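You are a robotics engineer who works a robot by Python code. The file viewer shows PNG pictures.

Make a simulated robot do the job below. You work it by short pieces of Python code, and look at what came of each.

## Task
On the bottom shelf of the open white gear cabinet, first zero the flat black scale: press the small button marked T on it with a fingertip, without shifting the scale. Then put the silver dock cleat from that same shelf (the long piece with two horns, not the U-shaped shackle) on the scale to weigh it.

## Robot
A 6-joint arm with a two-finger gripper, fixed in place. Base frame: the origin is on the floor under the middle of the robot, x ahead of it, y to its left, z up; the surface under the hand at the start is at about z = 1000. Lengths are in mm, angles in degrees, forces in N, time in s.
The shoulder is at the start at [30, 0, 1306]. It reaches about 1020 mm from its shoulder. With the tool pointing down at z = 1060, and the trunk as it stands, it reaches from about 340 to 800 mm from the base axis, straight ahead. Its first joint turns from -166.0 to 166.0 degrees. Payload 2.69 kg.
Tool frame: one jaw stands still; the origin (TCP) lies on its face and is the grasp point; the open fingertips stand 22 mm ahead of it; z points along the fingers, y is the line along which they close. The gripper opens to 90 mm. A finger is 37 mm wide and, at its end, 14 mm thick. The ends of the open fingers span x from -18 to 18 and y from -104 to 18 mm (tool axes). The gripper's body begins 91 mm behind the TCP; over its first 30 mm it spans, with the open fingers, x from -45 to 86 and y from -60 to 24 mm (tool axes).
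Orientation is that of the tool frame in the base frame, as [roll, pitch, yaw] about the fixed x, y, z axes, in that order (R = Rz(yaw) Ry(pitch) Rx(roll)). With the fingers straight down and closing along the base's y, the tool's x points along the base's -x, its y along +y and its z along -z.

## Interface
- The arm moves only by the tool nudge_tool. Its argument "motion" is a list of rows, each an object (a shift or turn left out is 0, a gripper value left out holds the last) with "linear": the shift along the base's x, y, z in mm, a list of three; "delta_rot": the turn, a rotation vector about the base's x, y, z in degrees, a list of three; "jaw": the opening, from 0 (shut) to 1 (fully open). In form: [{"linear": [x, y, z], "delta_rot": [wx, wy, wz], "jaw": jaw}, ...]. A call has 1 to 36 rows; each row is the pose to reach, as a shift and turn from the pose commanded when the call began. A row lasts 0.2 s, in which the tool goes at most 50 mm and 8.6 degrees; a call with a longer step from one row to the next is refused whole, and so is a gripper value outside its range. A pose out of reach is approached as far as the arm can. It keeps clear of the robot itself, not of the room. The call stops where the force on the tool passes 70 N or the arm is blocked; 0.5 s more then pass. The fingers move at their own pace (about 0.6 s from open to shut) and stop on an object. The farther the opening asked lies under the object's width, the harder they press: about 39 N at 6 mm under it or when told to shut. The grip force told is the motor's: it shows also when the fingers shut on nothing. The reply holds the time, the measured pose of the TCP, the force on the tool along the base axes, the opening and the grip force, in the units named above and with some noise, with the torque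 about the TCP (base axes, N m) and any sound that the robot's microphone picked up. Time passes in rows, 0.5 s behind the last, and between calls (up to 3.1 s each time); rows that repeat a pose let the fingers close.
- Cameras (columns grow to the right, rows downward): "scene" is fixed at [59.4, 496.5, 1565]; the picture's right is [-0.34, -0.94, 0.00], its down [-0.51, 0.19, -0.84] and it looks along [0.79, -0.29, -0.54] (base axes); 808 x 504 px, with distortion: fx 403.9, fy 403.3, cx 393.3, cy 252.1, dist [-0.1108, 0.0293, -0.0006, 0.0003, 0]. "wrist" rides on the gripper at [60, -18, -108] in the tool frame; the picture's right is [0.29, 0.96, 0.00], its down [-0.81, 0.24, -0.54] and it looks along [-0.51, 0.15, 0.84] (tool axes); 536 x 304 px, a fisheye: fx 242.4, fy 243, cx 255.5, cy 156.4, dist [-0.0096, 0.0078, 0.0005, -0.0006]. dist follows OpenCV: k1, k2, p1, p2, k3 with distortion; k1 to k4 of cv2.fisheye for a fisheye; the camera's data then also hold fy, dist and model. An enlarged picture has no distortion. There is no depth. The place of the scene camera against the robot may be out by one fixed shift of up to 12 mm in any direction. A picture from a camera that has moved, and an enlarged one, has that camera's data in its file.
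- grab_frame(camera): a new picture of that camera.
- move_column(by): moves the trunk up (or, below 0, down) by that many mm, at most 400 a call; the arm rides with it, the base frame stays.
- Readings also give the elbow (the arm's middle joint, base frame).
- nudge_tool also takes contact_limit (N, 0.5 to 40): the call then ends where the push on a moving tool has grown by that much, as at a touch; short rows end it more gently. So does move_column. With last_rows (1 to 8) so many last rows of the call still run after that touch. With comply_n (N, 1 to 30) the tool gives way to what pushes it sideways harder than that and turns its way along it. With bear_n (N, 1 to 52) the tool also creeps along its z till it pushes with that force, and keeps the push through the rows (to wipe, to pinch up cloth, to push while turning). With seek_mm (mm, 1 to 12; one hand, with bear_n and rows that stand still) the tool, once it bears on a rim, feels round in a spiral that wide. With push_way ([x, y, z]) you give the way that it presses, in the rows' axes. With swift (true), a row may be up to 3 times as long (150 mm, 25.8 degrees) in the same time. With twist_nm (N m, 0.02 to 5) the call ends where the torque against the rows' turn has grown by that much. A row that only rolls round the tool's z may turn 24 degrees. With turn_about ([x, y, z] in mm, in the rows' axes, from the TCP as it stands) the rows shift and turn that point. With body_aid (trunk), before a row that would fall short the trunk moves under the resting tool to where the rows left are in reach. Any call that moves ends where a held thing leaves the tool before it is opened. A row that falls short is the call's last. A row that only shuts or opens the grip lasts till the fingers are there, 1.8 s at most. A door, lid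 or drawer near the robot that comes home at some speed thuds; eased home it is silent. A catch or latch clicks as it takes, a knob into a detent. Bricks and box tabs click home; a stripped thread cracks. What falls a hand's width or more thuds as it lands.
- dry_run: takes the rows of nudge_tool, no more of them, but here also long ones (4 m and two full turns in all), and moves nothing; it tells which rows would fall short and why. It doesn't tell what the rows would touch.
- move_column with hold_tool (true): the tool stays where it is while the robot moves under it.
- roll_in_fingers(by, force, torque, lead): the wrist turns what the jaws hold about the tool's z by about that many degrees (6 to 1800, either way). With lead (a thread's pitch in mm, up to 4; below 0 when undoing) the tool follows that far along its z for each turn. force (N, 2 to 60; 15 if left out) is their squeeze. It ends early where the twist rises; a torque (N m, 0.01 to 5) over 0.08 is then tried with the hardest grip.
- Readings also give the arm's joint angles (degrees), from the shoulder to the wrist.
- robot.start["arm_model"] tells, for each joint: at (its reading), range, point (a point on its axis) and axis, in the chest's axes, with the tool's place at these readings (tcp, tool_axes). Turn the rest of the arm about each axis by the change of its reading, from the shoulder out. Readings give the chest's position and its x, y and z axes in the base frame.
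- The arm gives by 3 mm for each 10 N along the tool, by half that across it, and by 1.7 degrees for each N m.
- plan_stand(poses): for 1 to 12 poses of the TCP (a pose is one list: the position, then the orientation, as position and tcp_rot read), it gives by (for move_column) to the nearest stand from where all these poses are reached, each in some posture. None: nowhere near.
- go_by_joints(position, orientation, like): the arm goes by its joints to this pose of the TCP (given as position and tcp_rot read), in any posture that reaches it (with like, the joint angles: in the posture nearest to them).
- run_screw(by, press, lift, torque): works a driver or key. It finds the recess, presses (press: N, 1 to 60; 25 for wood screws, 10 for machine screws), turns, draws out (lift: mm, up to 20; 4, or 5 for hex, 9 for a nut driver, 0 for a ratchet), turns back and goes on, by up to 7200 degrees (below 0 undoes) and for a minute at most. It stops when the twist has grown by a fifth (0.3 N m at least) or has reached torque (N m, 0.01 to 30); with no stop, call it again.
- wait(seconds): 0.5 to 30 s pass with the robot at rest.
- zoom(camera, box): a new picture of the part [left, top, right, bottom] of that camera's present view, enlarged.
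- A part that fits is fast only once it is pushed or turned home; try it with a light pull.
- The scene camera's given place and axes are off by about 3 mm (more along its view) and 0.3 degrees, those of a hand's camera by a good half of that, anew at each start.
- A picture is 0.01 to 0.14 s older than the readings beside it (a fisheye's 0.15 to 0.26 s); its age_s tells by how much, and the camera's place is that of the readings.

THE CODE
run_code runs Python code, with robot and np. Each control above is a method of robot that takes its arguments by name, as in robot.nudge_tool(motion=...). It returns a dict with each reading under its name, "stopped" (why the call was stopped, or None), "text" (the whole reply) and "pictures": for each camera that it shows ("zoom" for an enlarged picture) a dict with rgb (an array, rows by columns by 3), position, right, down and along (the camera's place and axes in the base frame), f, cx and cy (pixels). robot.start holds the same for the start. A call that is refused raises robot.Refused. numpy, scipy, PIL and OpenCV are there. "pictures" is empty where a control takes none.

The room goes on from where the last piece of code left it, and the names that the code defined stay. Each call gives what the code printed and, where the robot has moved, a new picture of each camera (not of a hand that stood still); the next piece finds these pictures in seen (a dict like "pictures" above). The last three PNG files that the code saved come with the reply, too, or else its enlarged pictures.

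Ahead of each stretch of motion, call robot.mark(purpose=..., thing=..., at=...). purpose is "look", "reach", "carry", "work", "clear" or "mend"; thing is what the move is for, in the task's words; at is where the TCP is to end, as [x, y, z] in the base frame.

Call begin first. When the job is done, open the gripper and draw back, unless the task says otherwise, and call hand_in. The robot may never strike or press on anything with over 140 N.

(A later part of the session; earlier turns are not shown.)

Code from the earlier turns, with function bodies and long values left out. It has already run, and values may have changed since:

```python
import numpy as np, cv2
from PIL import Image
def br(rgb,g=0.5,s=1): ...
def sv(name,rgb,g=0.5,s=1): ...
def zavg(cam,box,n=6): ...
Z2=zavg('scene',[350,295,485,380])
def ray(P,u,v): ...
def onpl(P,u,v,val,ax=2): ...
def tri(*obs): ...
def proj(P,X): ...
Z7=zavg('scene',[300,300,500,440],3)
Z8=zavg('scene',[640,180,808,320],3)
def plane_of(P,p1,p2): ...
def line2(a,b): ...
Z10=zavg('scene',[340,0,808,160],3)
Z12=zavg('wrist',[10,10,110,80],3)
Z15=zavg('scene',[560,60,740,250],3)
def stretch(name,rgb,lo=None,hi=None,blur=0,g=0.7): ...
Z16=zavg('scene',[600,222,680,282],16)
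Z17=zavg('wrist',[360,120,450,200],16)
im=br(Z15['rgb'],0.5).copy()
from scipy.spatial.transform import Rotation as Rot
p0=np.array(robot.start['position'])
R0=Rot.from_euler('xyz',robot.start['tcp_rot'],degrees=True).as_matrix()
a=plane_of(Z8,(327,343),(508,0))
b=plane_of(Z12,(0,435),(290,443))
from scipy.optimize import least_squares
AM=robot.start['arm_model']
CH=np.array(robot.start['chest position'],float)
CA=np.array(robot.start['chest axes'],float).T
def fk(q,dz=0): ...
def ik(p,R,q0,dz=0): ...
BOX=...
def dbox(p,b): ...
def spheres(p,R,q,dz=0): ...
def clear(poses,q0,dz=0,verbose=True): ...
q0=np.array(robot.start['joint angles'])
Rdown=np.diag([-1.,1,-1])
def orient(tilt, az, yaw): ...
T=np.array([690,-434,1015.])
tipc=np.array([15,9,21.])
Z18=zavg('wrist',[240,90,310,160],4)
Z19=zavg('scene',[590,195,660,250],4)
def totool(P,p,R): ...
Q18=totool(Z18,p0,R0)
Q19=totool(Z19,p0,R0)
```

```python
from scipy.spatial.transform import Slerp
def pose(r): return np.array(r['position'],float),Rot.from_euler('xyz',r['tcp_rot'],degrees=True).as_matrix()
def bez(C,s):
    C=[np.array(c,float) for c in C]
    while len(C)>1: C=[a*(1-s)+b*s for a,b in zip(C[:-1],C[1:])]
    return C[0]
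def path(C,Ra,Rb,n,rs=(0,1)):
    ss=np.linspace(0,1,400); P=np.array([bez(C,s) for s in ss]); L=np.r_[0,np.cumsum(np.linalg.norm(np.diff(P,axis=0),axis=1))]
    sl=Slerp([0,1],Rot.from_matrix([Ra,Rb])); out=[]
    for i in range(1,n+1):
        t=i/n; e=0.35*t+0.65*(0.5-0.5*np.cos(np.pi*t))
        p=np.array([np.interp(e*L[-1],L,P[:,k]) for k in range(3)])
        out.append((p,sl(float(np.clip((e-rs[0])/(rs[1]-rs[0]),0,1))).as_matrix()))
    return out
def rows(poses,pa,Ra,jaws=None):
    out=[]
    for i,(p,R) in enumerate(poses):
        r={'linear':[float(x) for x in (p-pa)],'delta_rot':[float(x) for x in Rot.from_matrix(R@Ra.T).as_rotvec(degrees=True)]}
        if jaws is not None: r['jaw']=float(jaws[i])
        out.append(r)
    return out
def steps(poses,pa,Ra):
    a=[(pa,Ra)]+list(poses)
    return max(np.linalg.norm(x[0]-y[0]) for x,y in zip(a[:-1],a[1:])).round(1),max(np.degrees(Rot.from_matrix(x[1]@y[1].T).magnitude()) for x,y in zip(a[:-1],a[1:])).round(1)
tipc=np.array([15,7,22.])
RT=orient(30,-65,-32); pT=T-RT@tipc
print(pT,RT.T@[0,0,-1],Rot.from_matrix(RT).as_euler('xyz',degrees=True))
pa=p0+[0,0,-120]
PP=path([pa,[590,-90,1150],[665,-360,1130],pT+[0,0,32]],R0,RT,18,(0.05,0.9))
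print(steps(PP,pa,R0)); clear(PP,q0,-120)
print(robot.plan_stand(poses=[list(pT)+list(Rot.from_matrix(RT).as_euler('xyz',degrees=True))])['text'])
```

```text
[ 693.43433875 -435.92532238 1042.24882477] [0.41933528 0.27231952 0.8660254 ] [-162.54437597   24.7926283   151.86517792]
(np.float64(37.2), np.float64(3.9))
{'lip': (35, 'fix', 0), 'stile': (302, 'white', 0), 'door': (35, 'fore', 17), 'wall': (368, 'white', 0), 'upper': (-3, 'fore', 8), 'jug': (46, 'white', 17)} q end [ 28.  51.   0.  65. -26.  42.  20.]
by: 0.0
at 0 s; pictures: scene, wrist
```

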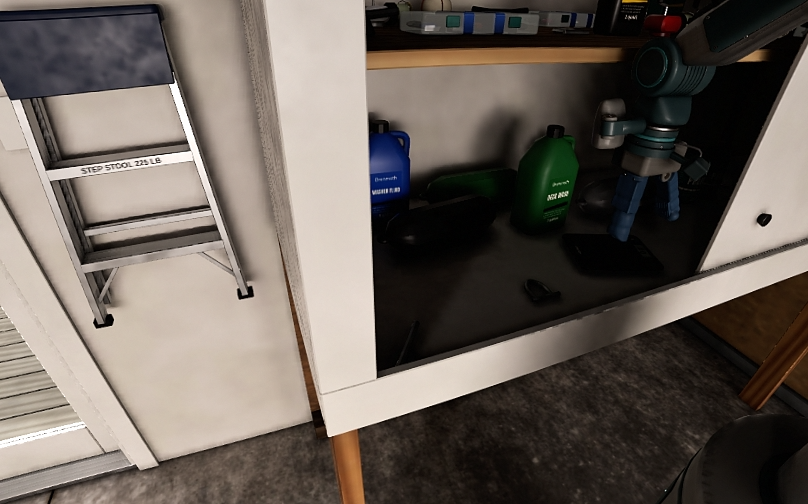

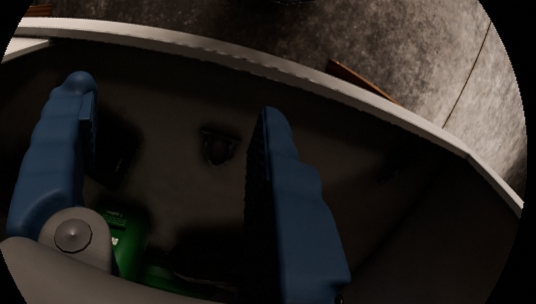

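```python
def mkreach(pa,Ra): return path([pa,[560,-70,1135],[630,-280,1075],pT+[0,0,32]],Ra,RT,18,(0.0,0.85))
PP=mkreach(pa,R0); clear(PP,q0,-120)
robot.mark(purpose='reach',thing='T button of the scale',at=[float(x) for x in pT+[0,0,32]])
r=robot.move_column(by=-120); print(r['text'])
pa,Ra=pose(r); PP=mkreach(pa,Ra); print(steps(PP,pa,Ra))
M=rows(PP,pa,Ra)
print(robot.dry_run(motion=M)['text'])
W1=zavg('wrist',[60,30,330,200],2); sv('a.png',W1['rgb'],0.45)
```

```text
{'lip': (34, 'fix', 0), 'stile': (299, 'white', 0), 'door': (35, 'fore', 17), 'wall': (365, 'white', 0), 'upper': (20, 'fore', 7), 'jug': (46, 'white', 17)} q end [ 28.  51.   0.  65. -26.  42.  20.]
t: 2.0
position: [447.8, -37.1, 1146.0]
tcp_rot: [-180.0, 0.0, -180.0]
wrist_force: [-0.5, 0.6, 0.1]
ft_torque: [-0.01, 0.01, 0.0]
gripper_width: 90.1
grasp_force: 0.0
joint angles: [5.2, 8.0, 0.0, 119.4, 0.0, 52.6, -5.2]
elbow: [125.6, -9.6, 1581.1]
trunk travel left (down, up): [-255.0, 285.0]
chest position: [2.1, 0.3, 1184.8]
chest axes: [[1.0, 0.0, -0.0021], [0.0, 1.0, 0.0002], [0.0021, -0.0002, 1.0]]
(np.float64(36.9), np.float64(3.9))
every row is in reach
at 2 s; pictures: scene, wrist, a.png
```

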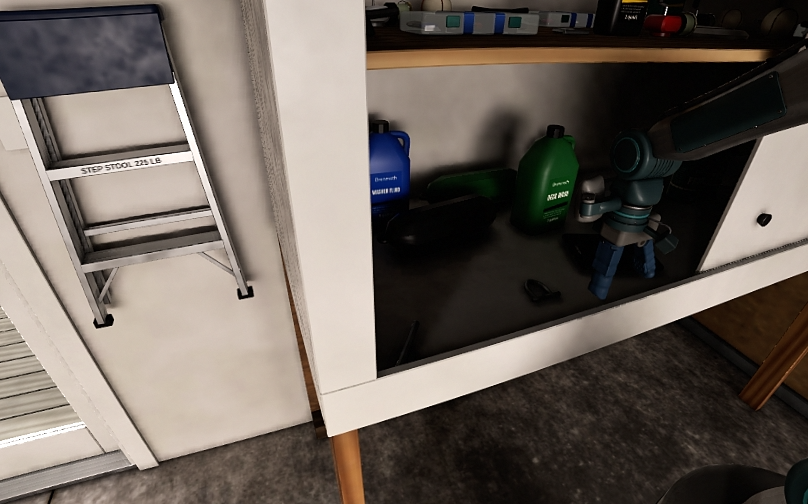

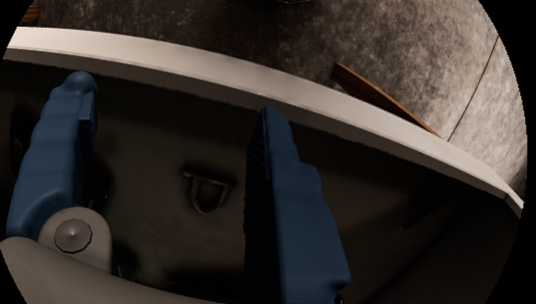

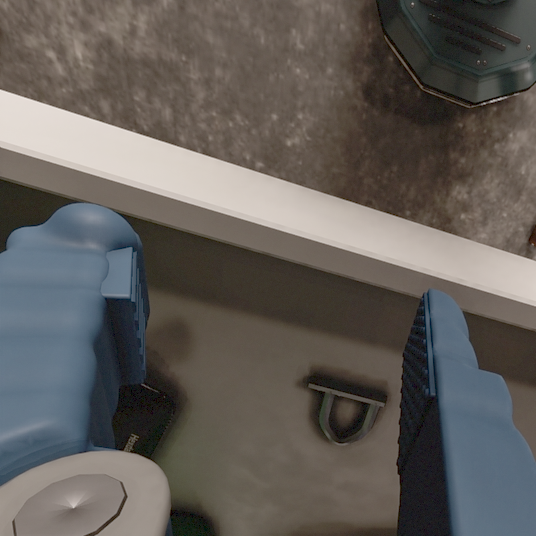

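```python
W2=zavg('wrist',[390,165,480,245],8); stretch('a.png',W2['rgb'],0,35,0.8)
r=robot.nudge_tool(motion=M); print(r['text'])
pc,Rc=PP[-1]
Wp=r['pictures']['wrist']; print(proj(Wp,T),proj(r['pictures']['scene'],T))
W3=zavg('wrist',[200,30,330,160],4); sv('b.png',W3['rgb'],0.45)
S3=zavg('scene',[580,190,700,290],4); sv('c.png',S3['rgb'],0.45)
```

```text
t: 6.8
position: [693.9, -436.4, 1075.4]
tcp_rot: [-162.4, 24.9, 152.2]
wrist_force: [1.7, 0.6, -0.1]
ft_torque: [-0.01, 0.0, -0.02]
gripper_width: 90.1
grasp_force: 0.1
joint angles: [28.2, 50.2, 0.0, 65.9, -26.6, 41.9, 20.0]
elbow: [328.5, -155.8, 1413.5]
joints allow a turn about the tool's z of: [150.0, -190.0]
trunk travel left (down, up): [-255.0, 285.0]
chest position: [3.9, -1.1, 1185.9]
chest axes: [[1.0, 0.0, -0.0036], [0.0, 1.0, 0.0018], [0.0036, -0.0018, 1.0]]
Traceback (most recent call last):
  File "code12", line 5, in <module>
    Wp=r['pictures']['wrist']; print(proj(Wp,T),proj(r['pictures']['scene'],T))
       ~~~~~~~~~~~~~^^^^^^^^^
KeyError: 'wrist'
at 7 s; pictures: scene, wrist, a.png
```

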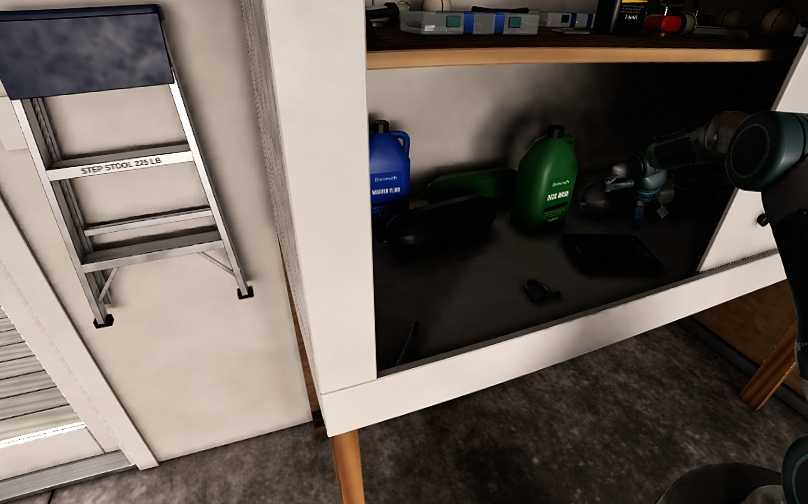

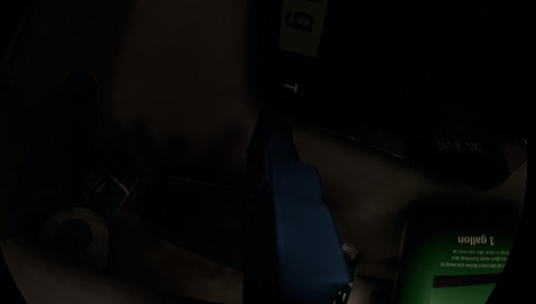

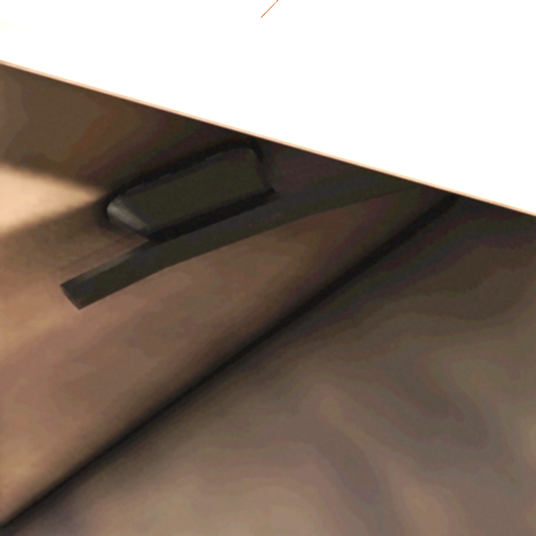

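```python
Wp=seen['wrist']; print(proj(Wp,T),proj(seen['scene'],T))
W3=zavg('wrist',[230,10,350,140],6); sv('a.png',W3['rgb'],0.4)
S3=zavg('scene',[590,195,700,280],6); sv('b.png',S3['rgb'],0.4)
W4=zavg('wrist',[250,0,520,200],6); sv('c.png',W4['rgb'],0.4)
print(proj(W3,T),proj(S3,T))
```

```text
[292.51657507  79.16695451] [632.71795922 239.13822321]
[253.4232222  323.83800669] [317.29802418 264.54514999]
at 7 s; pictures: a.png, b.png, c.png
```

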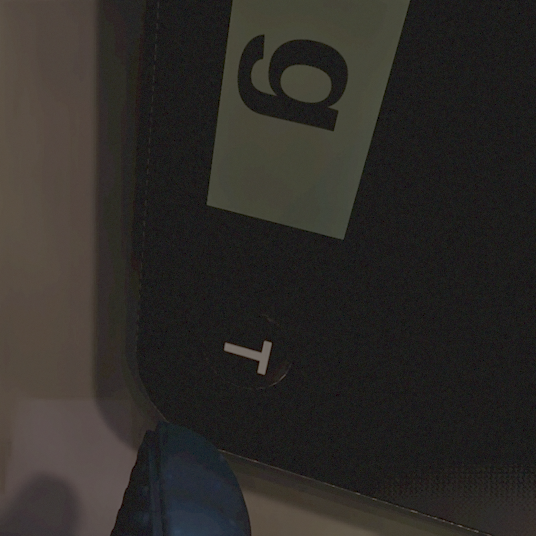

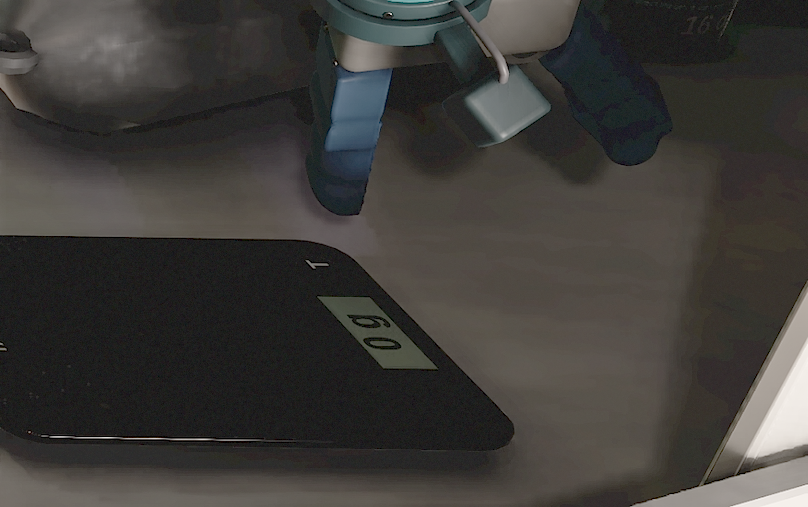

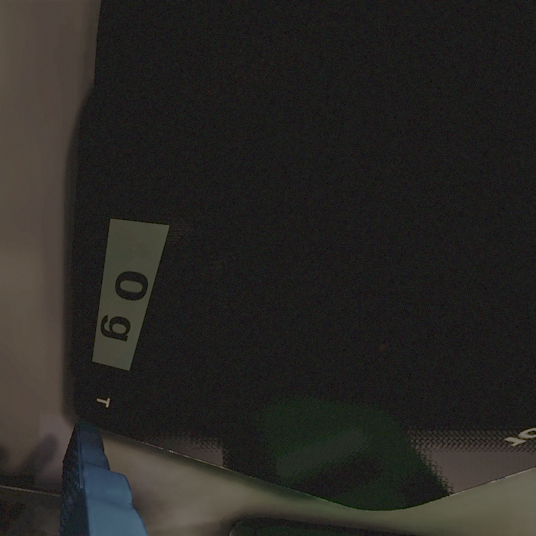

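```python
print('T',tri((W3,247,355),(S3,318,264)))
print('disp',tri((W3,344,239),(S3,317,296)),tri((W3,207,204),(S3,370,297)),tri((W4,168,225),(S3,384,368)),tri((W4,110,219),(S3,438,369)))
for z in (1010,1013,1016,1019): print(z,onpl(W3,247,355,z).round(1),onpl(W3,290,358,z).round(1),onpl(W3,250,389,z).round(1))
pm,Rm=pose(r)
print('tip',pm+Rm@tipc)
im=br(S3['rgb'],0.4).copy(); im2=br(W3['rgb'],0.4).copy()
for q in [(16,0,22),(15,7,22),(10,14,22),(-16,0,22),(-10,14,22)]:
    X=pm+Rm@np.array(q)
    cv2.circle(im,tuple(int(round(x)) for x in proj(S3,X)),2,(255,0,0),-1); cv2.circle(im2,tuple(int(round(x)) for x in proj(W3,X)),2,(255,0,0),-1)
Image.fromarray(cv2.resize(im[120:320,230:450],None,fx=3,fy=3,interpolation=cv2.INTER_CUBIC)).save('a.png'); Image.fromarray(im2).save('b.png')
```

```text
T (array([ 695. , -437.8, 1013.6]), [2.4, 2.4])
disp (array([ 675.1, -416.6, 1011.4]), [2.0, 2.0]) (array([ 666.8, -440.7, 1010. ]), [1.7, 1.7]) (array([ 617.6, -393.9, 1011.2]), [1.0, 1.0]) (array([ 609.1, -417. , 1010.5]), [0.6, 0.6])
1010 [ 699.9 -439.  1010. ] [ 701.1 -430.  1010. ] [ 708.3 -440.  1010. ]
1013 [ 698.  -437.6 1013. ] [ 699.2 -428.8 1013. ] [ 706.2 -438.7 1013. ]
1016 [ 696.1 -436.3 1016. ] [ 697.3 -427.7 1016. ] [ 704.1 -437.3 1016. ]
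1019 [ 694.2 -434.9 1019. ] [ 695.3 -426.5 1019. ] [ 702.  -435.9 1019. ]
tip [ 690.47255951 -434.57008326 1048.14373363]
at 7 s; pictures: a.png, b.png
```

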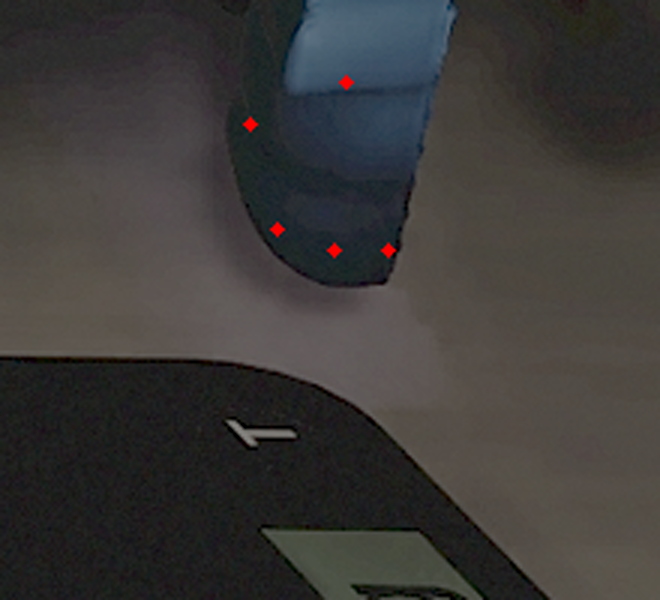

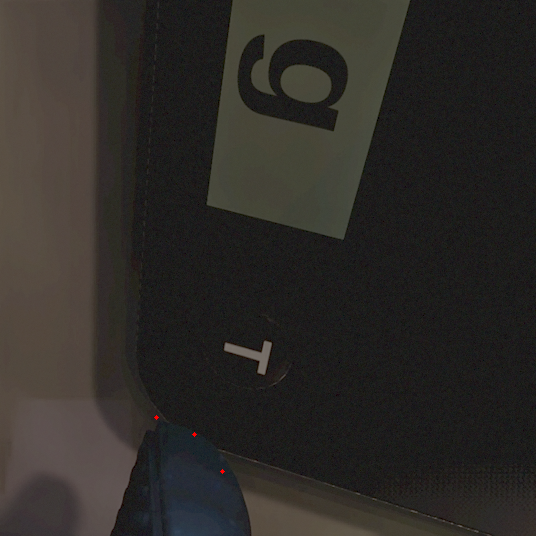

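```python
T=np.array([695.5,-436,1017.])
goal=T+[0,0,8]-Rm@tipc
robot.mark(purpose='reach',thing='T button of the scale',at=[float(x) for x in goal])
PP=path([pm,goal],Rm,Rm,4)
r=robot.nudge_tool(motion=rows(PP,pm,Rm)); print(r['text'])
pm,Rm=pose(r); print('tip',pm+Rm@tipc)
W5=zavg('wrist',[240,60,320,140],6); sv('a.png',W5['rgb'],0.4)
S5=zavg('scene',[605,215,665,260],6); sv('b.png',S5['rgb'],0.4)
print(proj(W5,T),proj(S5,T),proj(W5,pm+Rm@tipc),proj(S5,pm+Rm@tipc))
```

```text
t: 8.1
position: [697.7, -438.9, 1052.6]
tcp_rot: [-162.4, 24.9, 152.2]
wrist_force: [-0.1, 0.2, 0.8]
ft_torque: [-0.01, 0.0, 0.02]
gripper_width: 90.1
grasp_force: 0.0
joint angles: [28.2, 52.3, 0.0, 65.6, -27.5, 40.4, 21.3]
elbow: [336.7, -164.0, 1402.0]
joints allow a turn about the tool's z of: [150.0, -190.0]
trunk travel left (down, up): [-255.0, 285.0]
chest position: [3.9, -1.2, 1185.9]
chest axes: [[1.0, 0.0, -0.0037], [0.0, 1.0, 0.0018], [0.0037, -0.0018, 1.0]]
tip [ 694.27255951 -437.07008326 1025.34373363]
[255.17126898 316.36866845] [360.99707634 254.16098859] [212.41511386 360.70091807] [379.7526592  226.65789973]
at 8 s; pictures: scene, wrist, a.png, b.png
```

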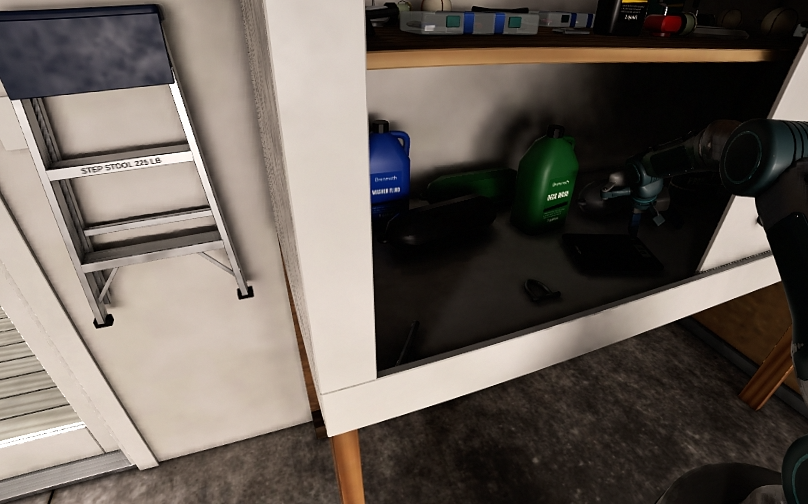

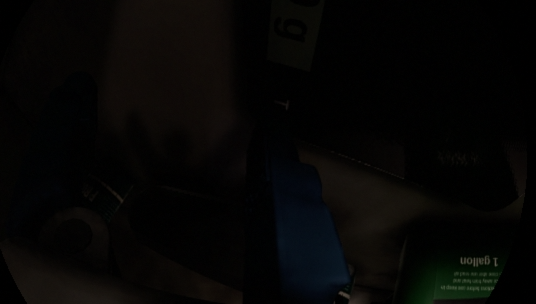

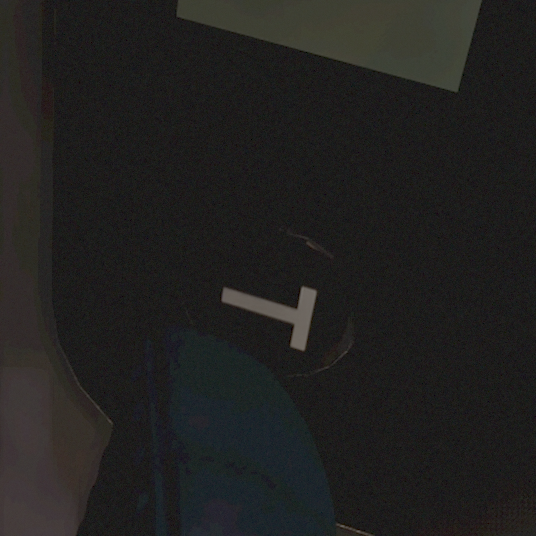

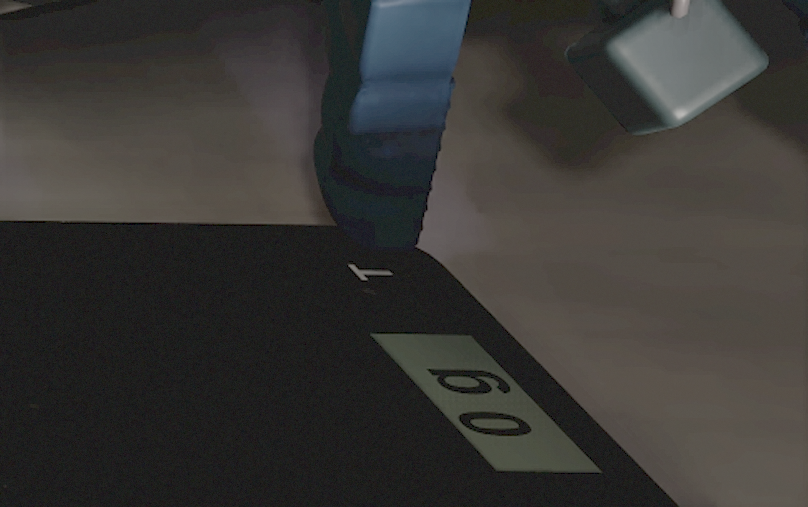

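```python
print('two wrist',tri((W3,247,355),(W5,268,307)),tri((W3,344,239),(W5,458,92)),tri((W3,207,204),(W5,177,16)))
for z in (1013,1016,1019): print(z,onpl(W5,268,307,z).round(1),onpl(S5,371,272,z).round(1))
# relative: tip's lowest visible point versus T, in both cameras
Tt=tri((W5,268,307),(S5,371,272)); Ft=tri((W5,215,338),(S5,385,249)); Fc=tri((W5,173,329),(S5,416,247))
print(Tt,Ft,Fc,Tt[0]-Ft[0], pm+Rm@np.array([16,0,22]))
```

```text
two wrist (array([ 704. , -441.6, 1003.8]), [0.2, 0.2]) (array([ 680.7, -417.6, 1004.4]), [0.4, 0.4]) (array([ 671.3, -442.9, 1003.3]), [0.3, 0.3])
1013 [ 697.4 -436.5 1013. ] [ 692.7 -437.9 1013. ]
1016 [ 695.2 -434.9 1016. ] [ 689.3 -432.8 1016. ]
1019 [ 693.  -433.4 1019. ] [ 685.9 -427.8 1019. ]
(array([ 693.4, -435.6, 1015. ]), [2.1, 2.1]) (array([ 694. , -439.3, 1020. ]), [1.5, 1.5]) (array([ 689. , -441.2, 1023.7]), [2.4, 2.4]) [-0.6  3.7 -5. ] [ 689.57001482 -442.13364531 1026.84253741]
at 8 s; pictures: none, as the robot has not moved
```

```python
robot.mark(purpose='work',thing='T button of the scale',at=[float(x) for x in pm+[1.2,2.5,-11]])
M=[{'linear':[0.7,1.5,-1.5]},{'linear':[1.2,2.5,-2.7]}]
z=-2.7
for i in range(26):
    z-=0.6; M.append({'linear':[1.2,2.5,z]})
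for dzz in (4,15,28): M.append({'linear':[1.2,2.5,z+dzz]})
r=robot.nudge_tool(motion=M,contact_limit=4,last_rows=3); print(r['text'])
pm,Rm=pose(r); print('tip',pm+Rm@tipc)
S6=zavg('scene',[550,205,685,290],6); sv('a.png',S6['rgb'],0.4)
W6=zavg('wrist',[230,0,350,130],4); sv('b.png',W6['rgb'],0.4)
```

```text
t: 12.6
position: [698.6, -435.8, 1073.3]
tcp_rot: [-162.4, 24.9, 152.2]
wrist_force: [-0.4, 0.2, 0.2]
ft_torque: [-0.01, 0.04, -0.05]
gripper_width: 90.1
grasp_force: 0.0
joint angles: [28.0, 51.2, 0.0, 64.5, -26.5, 42.4, 20.1]
elbow: [331.6, -162.0, 1406.9]
joints allow a turn about the tool's z of: [150.0, -190.0]
a touch in row 15; it went on from row 29
trunk travel left (down, up): [-254.0, 286.0]
chest position: [3.9, -1.1, 1185.9]
chest axes: [[1.0, 0.0, -0.0037], [0.0, 1.0, 0.0018], [0.0037, -0.0018, 1.0]]
heard: click
tip [ 695.17255951 -433.97008326 1046.04373363]
at 13 s; pictures: scene, wrist, a.png, b.png
```

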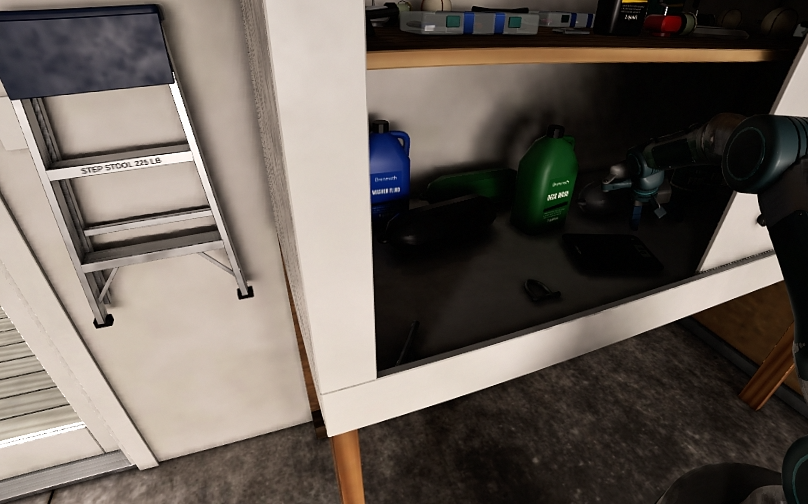

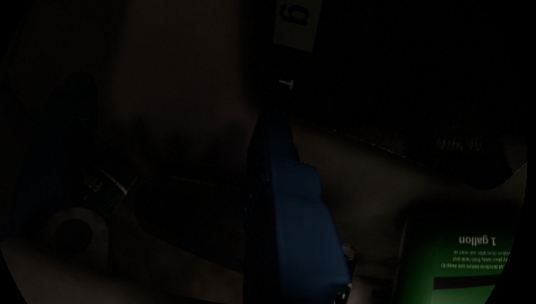

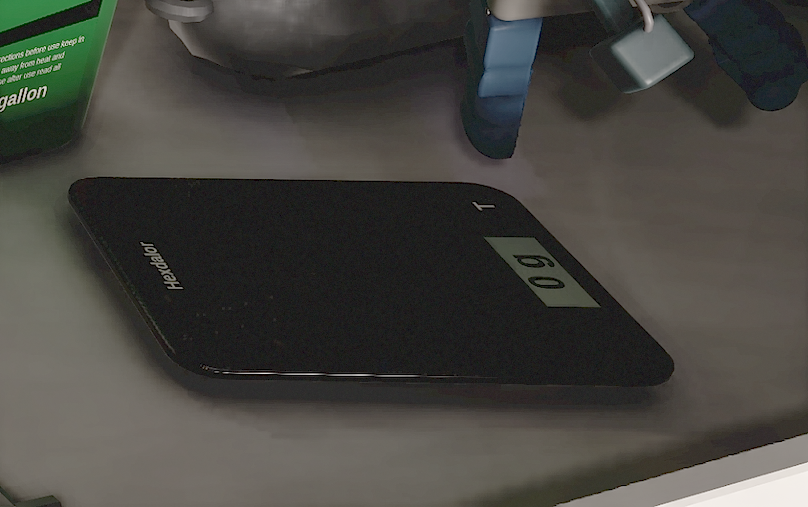

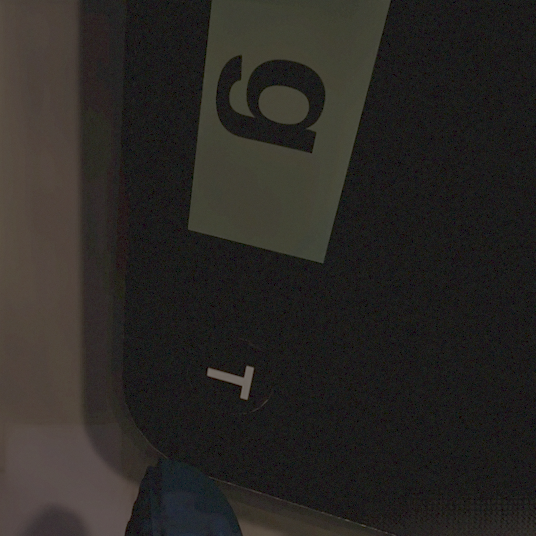

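```python
print('horn tip',tri((Z17,92,358),(W2,72,296),(Z2,396,156)))
print('base end',tri((Z17,135,277),(W2,107,213)),tri((Z17,172,296),(W2,150,238)),tri((Z17,297,235),(W2,273,192)))
for z in (1025,1030,1035):
    print(z,[onpl(Z17,*uv,z).round(0)[:2] for uv in [(92,358),(170,310),(235,280),(305,251),(420,207)]],[onpl(W2,*uv,z).round(0)[:2] for uv in [(72,296),(150,257),(215,233),(280,210),(400,187)]],[onpl(Z2,*uv,z).round(0)[:2] for uv in [(396,156),(345,300),(297,415)]])
Wd=zavg('wrist',[420,120,536,300],3); sv('a.png',Wd['rgb'],0.4)
C=np.array([524,303,1030.]); yaw=-38
q1=np.array(r['joint angles'])
for tilt in (0,7):
    RC=orient(tilt,142,yaw); pg=C+RC[:,1]*14
    PP=path([pm,[640,-300,1095],[590,150,1100],pg+[10,-8,70]],Rm,RC,26,(0.0,0.7))
    print(tilt,steps(PP,pm,Rm)); qq=clear(PP,q1,-120); clear([(pg,RC)],qq,-120)
```

```text
horn tip (array([ 581.9,  257.1, 1033.7]), [1.2, 1.6, 0.7])
base end (array([555.1, 290.5, 989.1]), [0.2, 0.2]) (array([ 549.5,  294.5, 1011.7]), [0.4, 0.4]) (array([ 502.7,  325.5, 1014.5]), [1.0, 1.0])
1025 [array([588., 267.]), array([551., 286.]), array([528., 304.]), array([505., 324.]), array([470., 357.])] [array([588., 267.]), array([551., 285.]), array([528., 303.]), array([507., 321.]), array([479., 363.])] [array([591., 253.]), array([537., 293.]), array([499., 323.])]
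1030 [array([585., 262.]), array([549., 281.]), array([525., 299.]), array([503., 319.]), array([469., 351.])] [array([583., 260.]), array([548., 277.]), array([525., 295.]), array([504., 313.]), array([477., 353.])] [array([586., 255.]), array([533., 295.]), array([495., 325.])]
1035 [array([582., 257.]), array([547., 276.]), array([523., 294.]), array([501., 313.]), array([468., 345.])] [array([579., 253.]), array([544., 270.]), array([522., 287.]), array([502., 305.]), array([475., 344.])] [array([582., 257.]), array([528., 297.]), array([491., 327.])]
0 (np.float64(40.0), np.float64(2.3))
{'lip': (10, 'mov', 25), 'stile': (25, 'cam', 25), 'door': (42, 'fore', 0), 'wall': (43, 'white', 25), 'upper': (2, 'fore', 13), 'jug': (45, 'white', 0)} q end [-31.  34.   0.  88.  -0.  58.  69.]
{'lip': (-3, 'mov', 0), 'stile': (14, 'cam', 0), 'door': (460, 'elbow', 0), 'wall': (35, 'white', 0), 'upper': (69, 'fore', 0), 'jug': (504, 'wrist', 0)} q end [-32.  38.   0.  92.  -0.  50.  70.]
7 (np.float64(40.0), np.float64(2.8))
{'lip': (10, 'mov', 25), 'stile': (38, 'cam', 25), 'door': (42, 'fore', 0), 'wall': (54, 'white', 25), 'upper': (-2, 'fore', 14), 'jug': (44, 'white', 0)} q end [-28.  35.   0.  85.   7.  62.  63.]
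{'lip': (-3, 'mov', 0), 'stile': (26, 'cam', 0), 'door': (449, 'elbow', 0), 'wall': (46, 'white', 0), 'upper': (58, 'fore', 0), 'jug': (477, 'wrist', 0)} q end [-29.  40.   0.  90.   8.  54.  63.]
at 13 s; pictures: a.png
```

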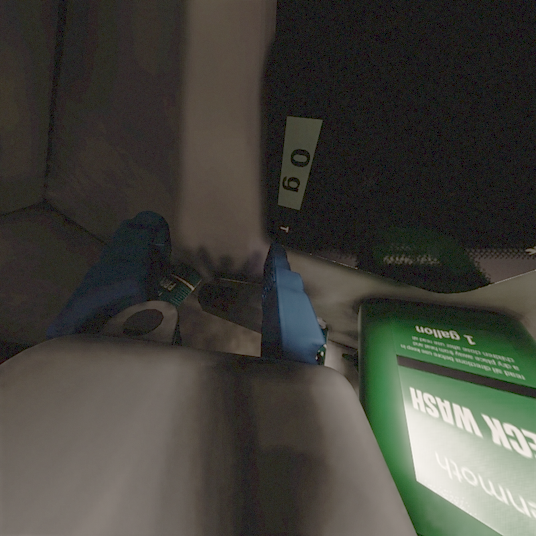

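```python
def spheres(p,R,q,dz=0):
    _,_,P=fk(q,dz); S=[]
    for s in np.linspace(0,1,8): S.append(('fore',P[4]*(1-s)+P[5]*s,55))
    for s in np.linspace(0,1,4): S.append(('elbow',P[3]*(1-s)+P[4]*s,65))
    S.append(('wrist',P[5],68))
    for n,c,r in [('neck',(0,0,-170),55),('body',(0,-15,-115),55),('cam',(68,-18,-112),28),('white',(-10,85,-150),38),('white',(-10,85,-180),38),('white',(-55,60,-165),38),('fix',(0,8,5),20),('fix',(0,10,-30),22),('fix',(0,10,-65),22),('mov',(0,-58,5),22),('mov',(0,-58,-40),24)]:
        S.append((n,p+R@np.array(c),r))
    return S
C=np.array([526,299,1030.]); RC=orient(6,142,-38); pg=C+RC[:,1]*18
hov=pg+[8,-6,55]
PP=path([pm,[610,-300,1082],[560,120,1082],hov],Rm,RC,24,(0.05,0.85))
print(hov,steps(PP,pm,Rm)); clear(PP,q1,-120)
jaws=[1-0.45*min(1,(i+1)/14) for i in range(24)]
M=rows(PP,pm,Rm,jaws)
d=robot.dry_run(motion=M)['text']; print(d)
if 'every row' in d:
    robot.mark(purpose='reach',thing='silver dock cleat',at=[float(x) for x in hov])
    r=robot.nudge_tool(motion=M); print(r['text'])
    pm,Rm=pose(r)
    W7=zavg('wrist',[150,0,330,180],6); sv('a.png',W7['rgb'],0.4)
    S7=zavg('scene',[350,230,520,390],4); sv('b.png',S7['rgb'],0.45)
```

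```text
[ 545.08190656  307.18419356 1085.        ] (np.float64(43.5), np.float64(2.6))
{'lip': (32, 'mov', 23), 'stile': (36, 'cam', 23), 'door': (43, 'fore', 0), 'wall': (52, 'white', 23), 'upper': (17, 'fore', 14), 'jug': (48, 'white', 0)} q end [-29.  36.   0.  86.   6.  60.  63.]
every row is in reach
t: 18.4
position: [547.4, 306.8, 1086.2]
tcp_rot: [-179.7, -6.2, 141.6]
wrist_force: [-0.2, -0.1, 0.1]
ft_torque: [0.0, 0.0, -0.01]
gripper_width: 49.6
grasp_force: 0.0
joint angles: [-28.5, 35.8, 0.0, 86.4, 6.4, 60.3, 63.5]
elbow: [266.8, 131.4, 1491.3]
joints allow a turn about the tool's z of: [110.0, -230.0]
trunk travel left (down, up): [-254.0, 286.0]
chest position: [4.6, 2.3, 1185.1]
chest axes: [[1.0, 0.0, -0.0031], [0.0, 1.0, -0.0014], [0.0031, 0.0014, 1.0]]
at 18 s; pictures: scene, wrist, a.png, b.png
```

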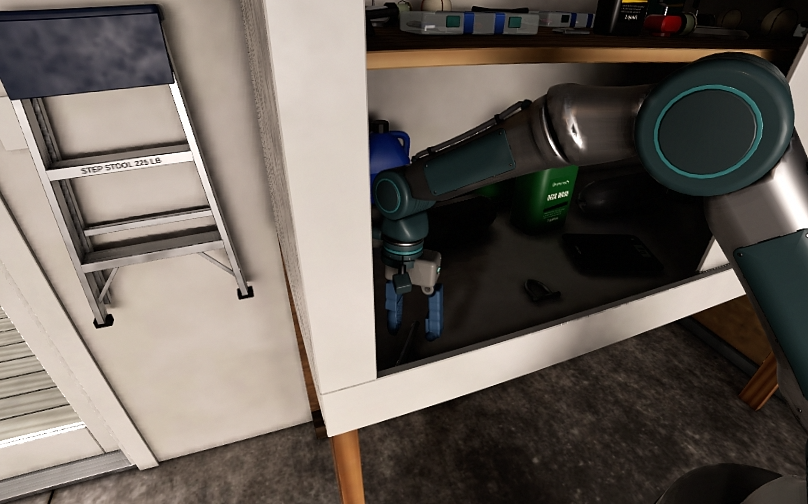

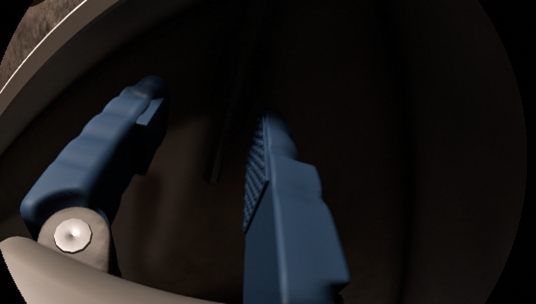

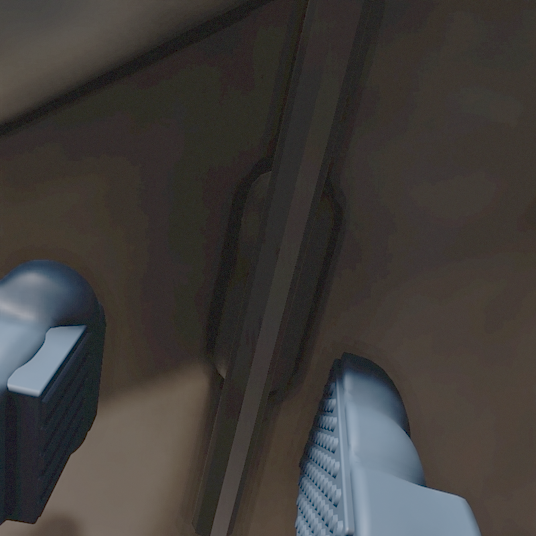

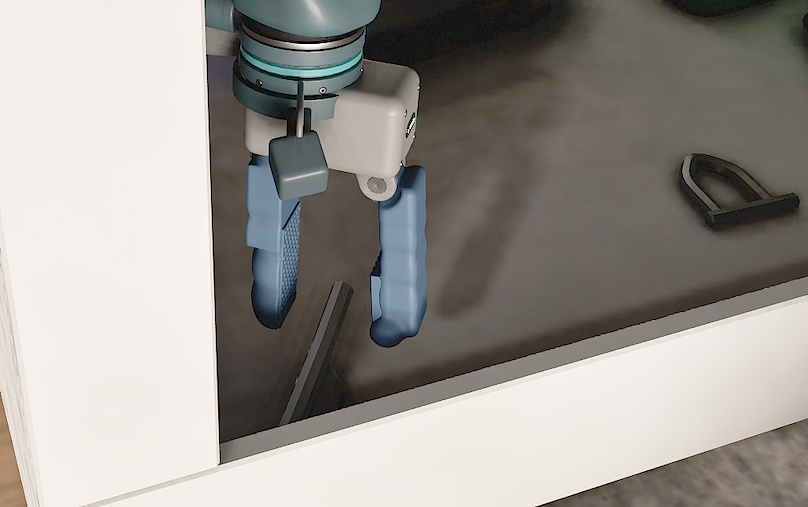

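```python
W8=zavg('wrist',[130,0,340,200],12); stretch('a.png',W8['rgb'],0,22,0.8)
W9=zavg('wrist',[190,30,290,140],12); stretch('b.png',W9['rgb'],0,20,0.8)
W10=zavg('wrist',[0,0,536,304],8); stretch('c.png',W10['rgb'],0,30,0.5)
print(W8['f'],W9['f'],W10['f'])
```

```text
481.8 1024.4 125.0
at 18 s; pictures: a.png, b.png, c.png
```

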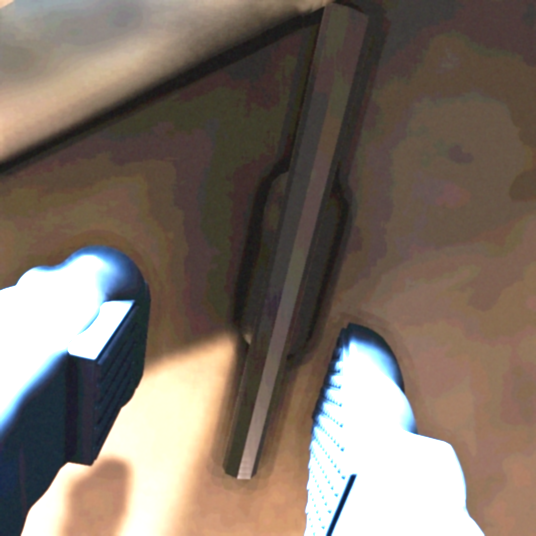

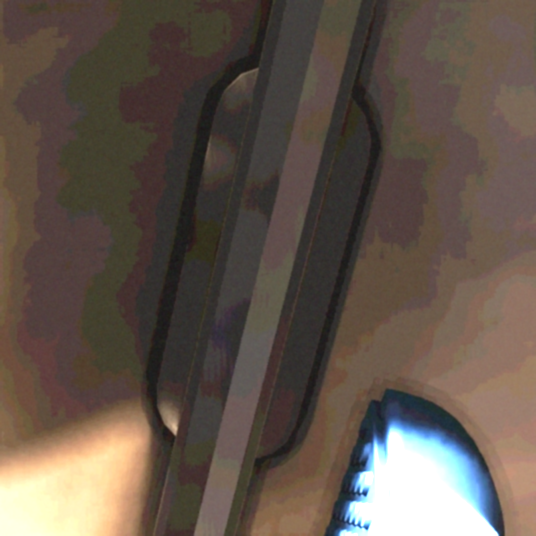

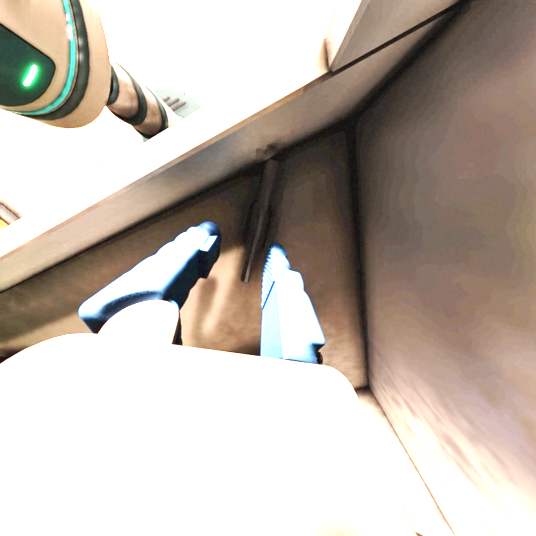

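```python
print('far tip',tri((W8,240,476),(Z17,92,358),(W2,72,296)),tri((W8,240,476),(Z2,394,151)))
for z in (1030,1036,1040):
    a=onpl(W8,346,8,z);b=onpl(W8,240,476,z)
    print(z,a.round(1),b.round(1),'len',np.linalg.norm(a-b).round(1),'az',np.degrees(np.arctan2(*(b-a)[[1,0]])).round(1),'mid',((a+b)/2).round(1))
for z in (1026,1032):
    a=onpl(W9,225,250,z);b=onpl(W9,308,268,z); print('bar',z,a.round(1),b.round(1),np.linalg.norm(a-b).round(1))
for z in (1002,1010,1018):
    P4=[onpl(W9,*uv,z) for uv in [(207,140),(370,165),(160,380),(305,410)]]
    E=[onpl(W9,*uv,z) for uv in [(300,68),(222,455)]]
    print('foot',z,np.mean(P4,0).round(1),'w',np.linalg.norm(P4[0]-P4[1]).round(1),np.linalg.norm(P4[2]-P4[3]).round(1),'len',np.linalg.norm(E[0]-E[1]).round(1),np.mean(E,0).round(1))
print('lip foot',onpl(W8,0,168,1000),onpl(W8,320,15,1000))
print('stile',tri((W10,330,70),(Z7,321,276)),onpl(W10,330,72,1083))
stretch('a.png',Z2['rgb'][200:450,250:480].repeat(3,0).repeat(3,1),0,14,2)
```

```text
far tip (array([ 581.7,  256.3, 1034.4]), [1.2, 1.3, 1.9]) (array([ 581. ,  257.7, 1038.2]), [0.6, 0.6])
1030 [ 460.6  347.4 1030. ] [ 585.3  253.7 1030. ] len 156.0 az -36.9 mid [ 522.9  300.6 1030. ]
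1036 [ 461.9  346.6 1036. ] [ 582.2  256.2 1036. ] len 150.4 az -36.9 mid [ 522.   301.4 1036. ]
1040 [ 462.8  346.  1040. ] [ 580.1  257.8 1040. ] len 146.7 az -36.9 mid [ 521.4  301.9 1040. ]
bar 1026 [ 512.7  301.4 1026. ] [ 520.2  312.7 1026. ] 13.5
bar 1032 [ 512.1  302.2 1032. ] [ 519.4  313.  1032. ] 13.1
foot 1002 [ 522.   302.2 1002. ] w 28.8 28.4 len 70.3 [ 521.4  302.1 1002. ]
foot 1010 [ 521.  303. 1010.] w 27.6 27.3 len 67.5 [ 520.4  302.9 1010. ]
foot 1018 [ 520.   303.9 1018. ] w 26.4 26.1 len 64.6 [ 519.4  303.8 1018. ]
lip foot [ 451.11591709  220.36300917 1000.        ] [ 452.71367326  343.33948613 1000.        ]
stile (array([ 444. ,  384.5, 1080.8]), [2.4, 2.4]) [ 446.77367324  385.43902833 1083.        ]
at 18 s; pictures: a.png
```

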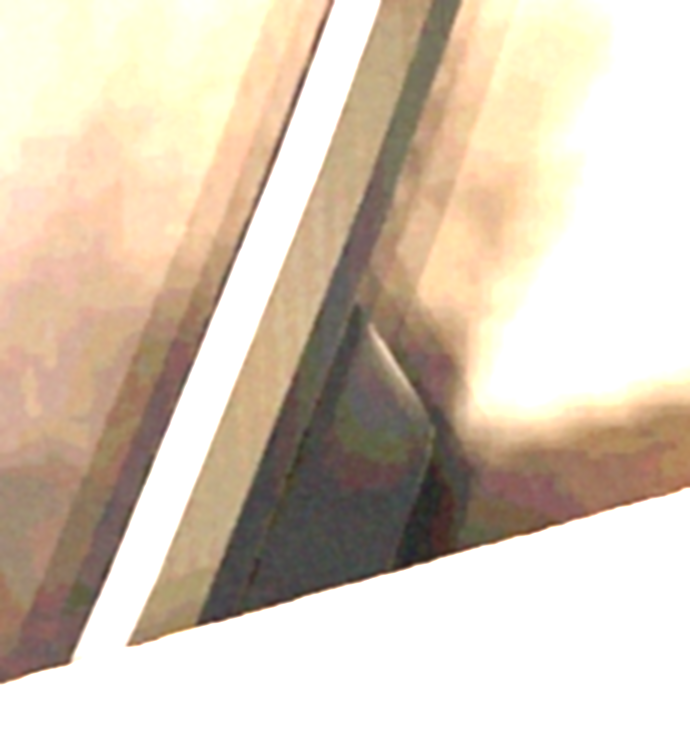

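```python
C=np.array([521.8,301.8,1030.]); RC=orient(6,143,-37); ey=RC[:,1]; ex=np.array([np.cos(np.radians(-37)),np.sin(np.radians(-37)),0])
pg1=C+ey*17+ex*2; pg=C+ey*14+ex*2
PP=path([pm,pg1+[0,0,30],pg1+[0,0,15],pg1],Rm,RC,10,(0,0.5))
clear(PP+[(pg,RC)],np.array(r['joint angles']),-120)
robot.mark(purpose='reach',thing='silver dock cleat',at=[float(x) for x in pg])
r=robot.nudge_tool(motion=rows(PP,pm,Rm),contact_limit=6); print(r['text'])
pm,Rm=pose(r)
if r['stopped'] is None and np.linalg.norm(pm-pg1)<4:
    dl=[float(x) for x in (pg-pg1)]
    r=robot.nudge_tool(motion=[{'linear':dl,'jaw':0.4},{'linear':dl,'jaw':0.0},{'linear':dl,'jaw':0.0}]); print(r['text'])
    pm,Rm=pose(r)
W11=zavg('wrist',[160,20,340,220],8); stretch('a.png',W11['rgb'],0,30,0.8,0.6)
S11=zavg('scene',[350,260,485,380],4); sv('b.png',S11['rgb'],0.45)
```

```text
{'lip': (20, 'mov', 10), 'stile': (25, 'cam', 7), 'door': (442, 'elbow', 0), 'wall': (43, 'white', 7), 'upper': (29, 'fore', 0), 'jug': (469, 'wrist', 0)} q end [-30.  39.   0.  90.   7.  53.  62.]
t: 21.4
position: [530.8, 314.5, 1030.3]
tcp_rot: [179.8, -5.8, 143.3]
wrist_force: [-0.1, 0.1, 0.5]
ft_torque: [0.0, -0.04, 0.0]
gripper_width: 49.6
grasp_force: 0.1
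joint angles: [-29.9, 38.4, 0.0, 91.5, 6.9, 52.2, 62.3]
elbow: [274.0, 140.8, 1477.8]
joints allow a turn about the tool's z of: [110.0, -230.0]
trunk travel left (down, up): [-254.0, 286.0]
chest position: [4.5, 2.6, 1185.1]
chest axes: [[1.0, 0.0, -0.0031], [0.0, 1.0, -0.0016], [0.0031, 0.0016, 1.0]]
t: 22.4
position: [528.6, 312.2, 1031.8]
tcp_rot: [179.7, -5.7, 143.3]
wrist_force: [0.4, 0.2, 6.3]
mean force: [0.06, 0.2, 7.24]
ft_torque: [0.0, 0.01, 0.01]
gripper_width: 18.0
grasp_force: 39.1
joint angles: [-29.9, 37.9, 0.0, 92.1, 6.8, 52.0, 62.4]
elbow: [271.5, 137.9, 1481.9]
joints allow a turn about the tool's z of: [110.0, -230.0]
trunk travel left (down, up): [-254.0, 286.0]
chest position: [3.1, 1.0, 1185.6]
chest axes: [[1.0, 0.0, -0.0026], [0.0, 1.0, -0.0013], [0.0026, 0.0013, 1.0]]
at 22 s; pictures: scene, wrist, a.png, b.png
```

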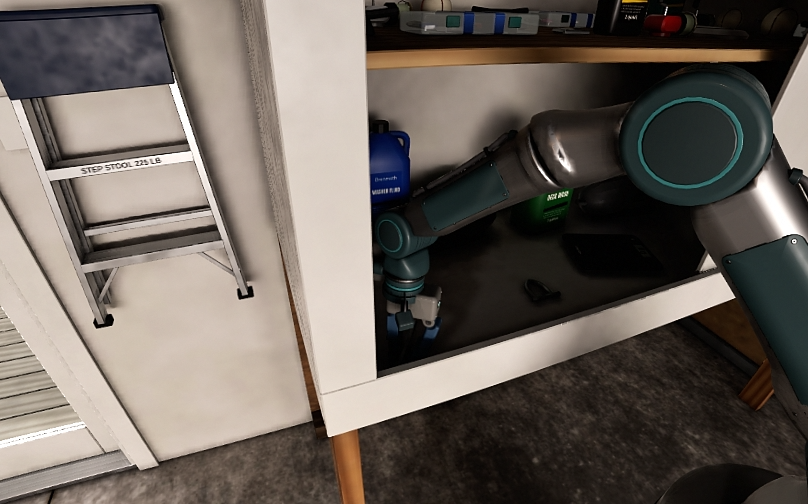

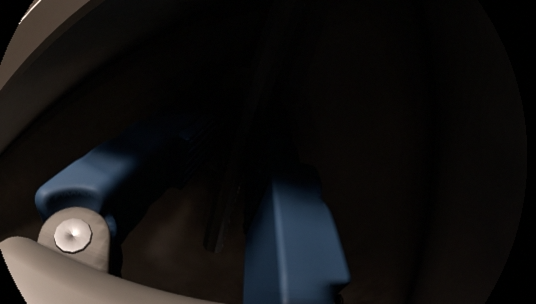

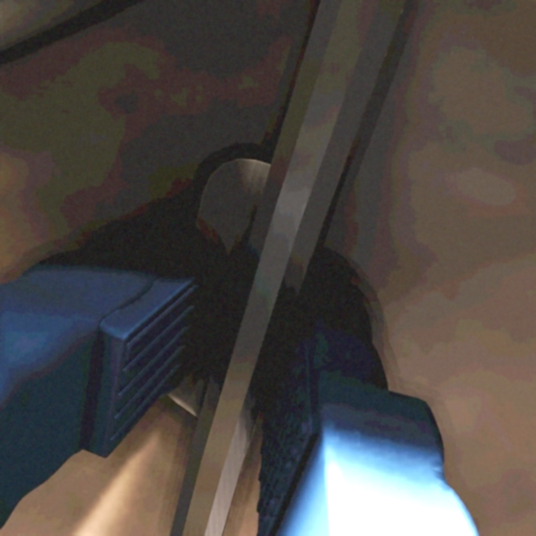

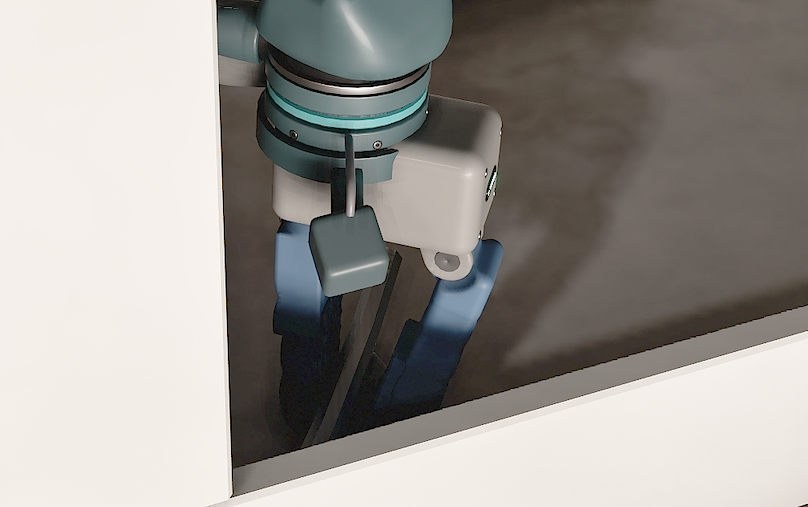

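```python
W12=zavg('wrist',[170,0,350,270],12); stretch('a.png',W12['rgb'],0,16,0.7,0.7)
W13=zavg('wrist',[170,60,300,190],16); stretch('b.png',W13['rgb'],0,8,1.2,0.7)
S12=zavg('scene',[380,305,460,375],16); stretch('c.png',S12['rgb'],0,14,1.2,0.7)
Q=totool(W11,pm,Rm)
for uv in [(358,3),(290,230),(205,530)]:
    print(uv,[onpl(W11,*uv,z).round(1) for z in (1028,)],[(Rm.T@(onpl(W11,*uv,z)-pm)).round(1) for z in (1028,1034)])
for uv in [(197,215),(215,172),(245,158),(170,396),(195,415)]:
    print('foot',uv,[(Rm.T@(onpl(W11,*uv,z)-pm)).round(1) for z in (1002,1008)])
print('tip',tri((S11,393,252),(seen['wrist'],211,250)))
```

```text
(358, 3) [array([ 470.6,  346. , 1028. ])] [array([66. , -7.6, 10.4]), array([65.7, -8.2,  4.3])]
(290, 230) [array([ 503.4,  321.5, 1028. ])] [array([25.2, -7.6,  6.3]), array([27. , -8.2,  0.4])]
(205, 530) [array([ 570.8,  272.7, 1028. ])] [array([-57.5,  -6.4,  -2. ]), array([-51.5,  -7.1,  -7.4])]
foot (197, 215) [array([ 14.6, -28.3,  31.3]), array([ 16.5, -27.9,  25.4])]
foot (215, 172) [array([ 25.7, -26.4,  32.4]), array([ 27.1, -26.1,  26.5])]
foot (245, 158) [array([ 30.7, -20.3,  32.9]), array([ 31.9, -20.2,  27. ])]
foot (170, 396) [array([-37.3, -24.6,  26.1]), array([-33.2, -24.4,  20.5])]
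foot (195, 415) [array([-41.6, -16.3,  25.7]), array([-37.3, -16.4,  20.1])]
tip (array([ 581.9,  260.1, 1039.4]), [0.9, 0.9])
at 22 s; pictures: a.png, b.png, c.png
```

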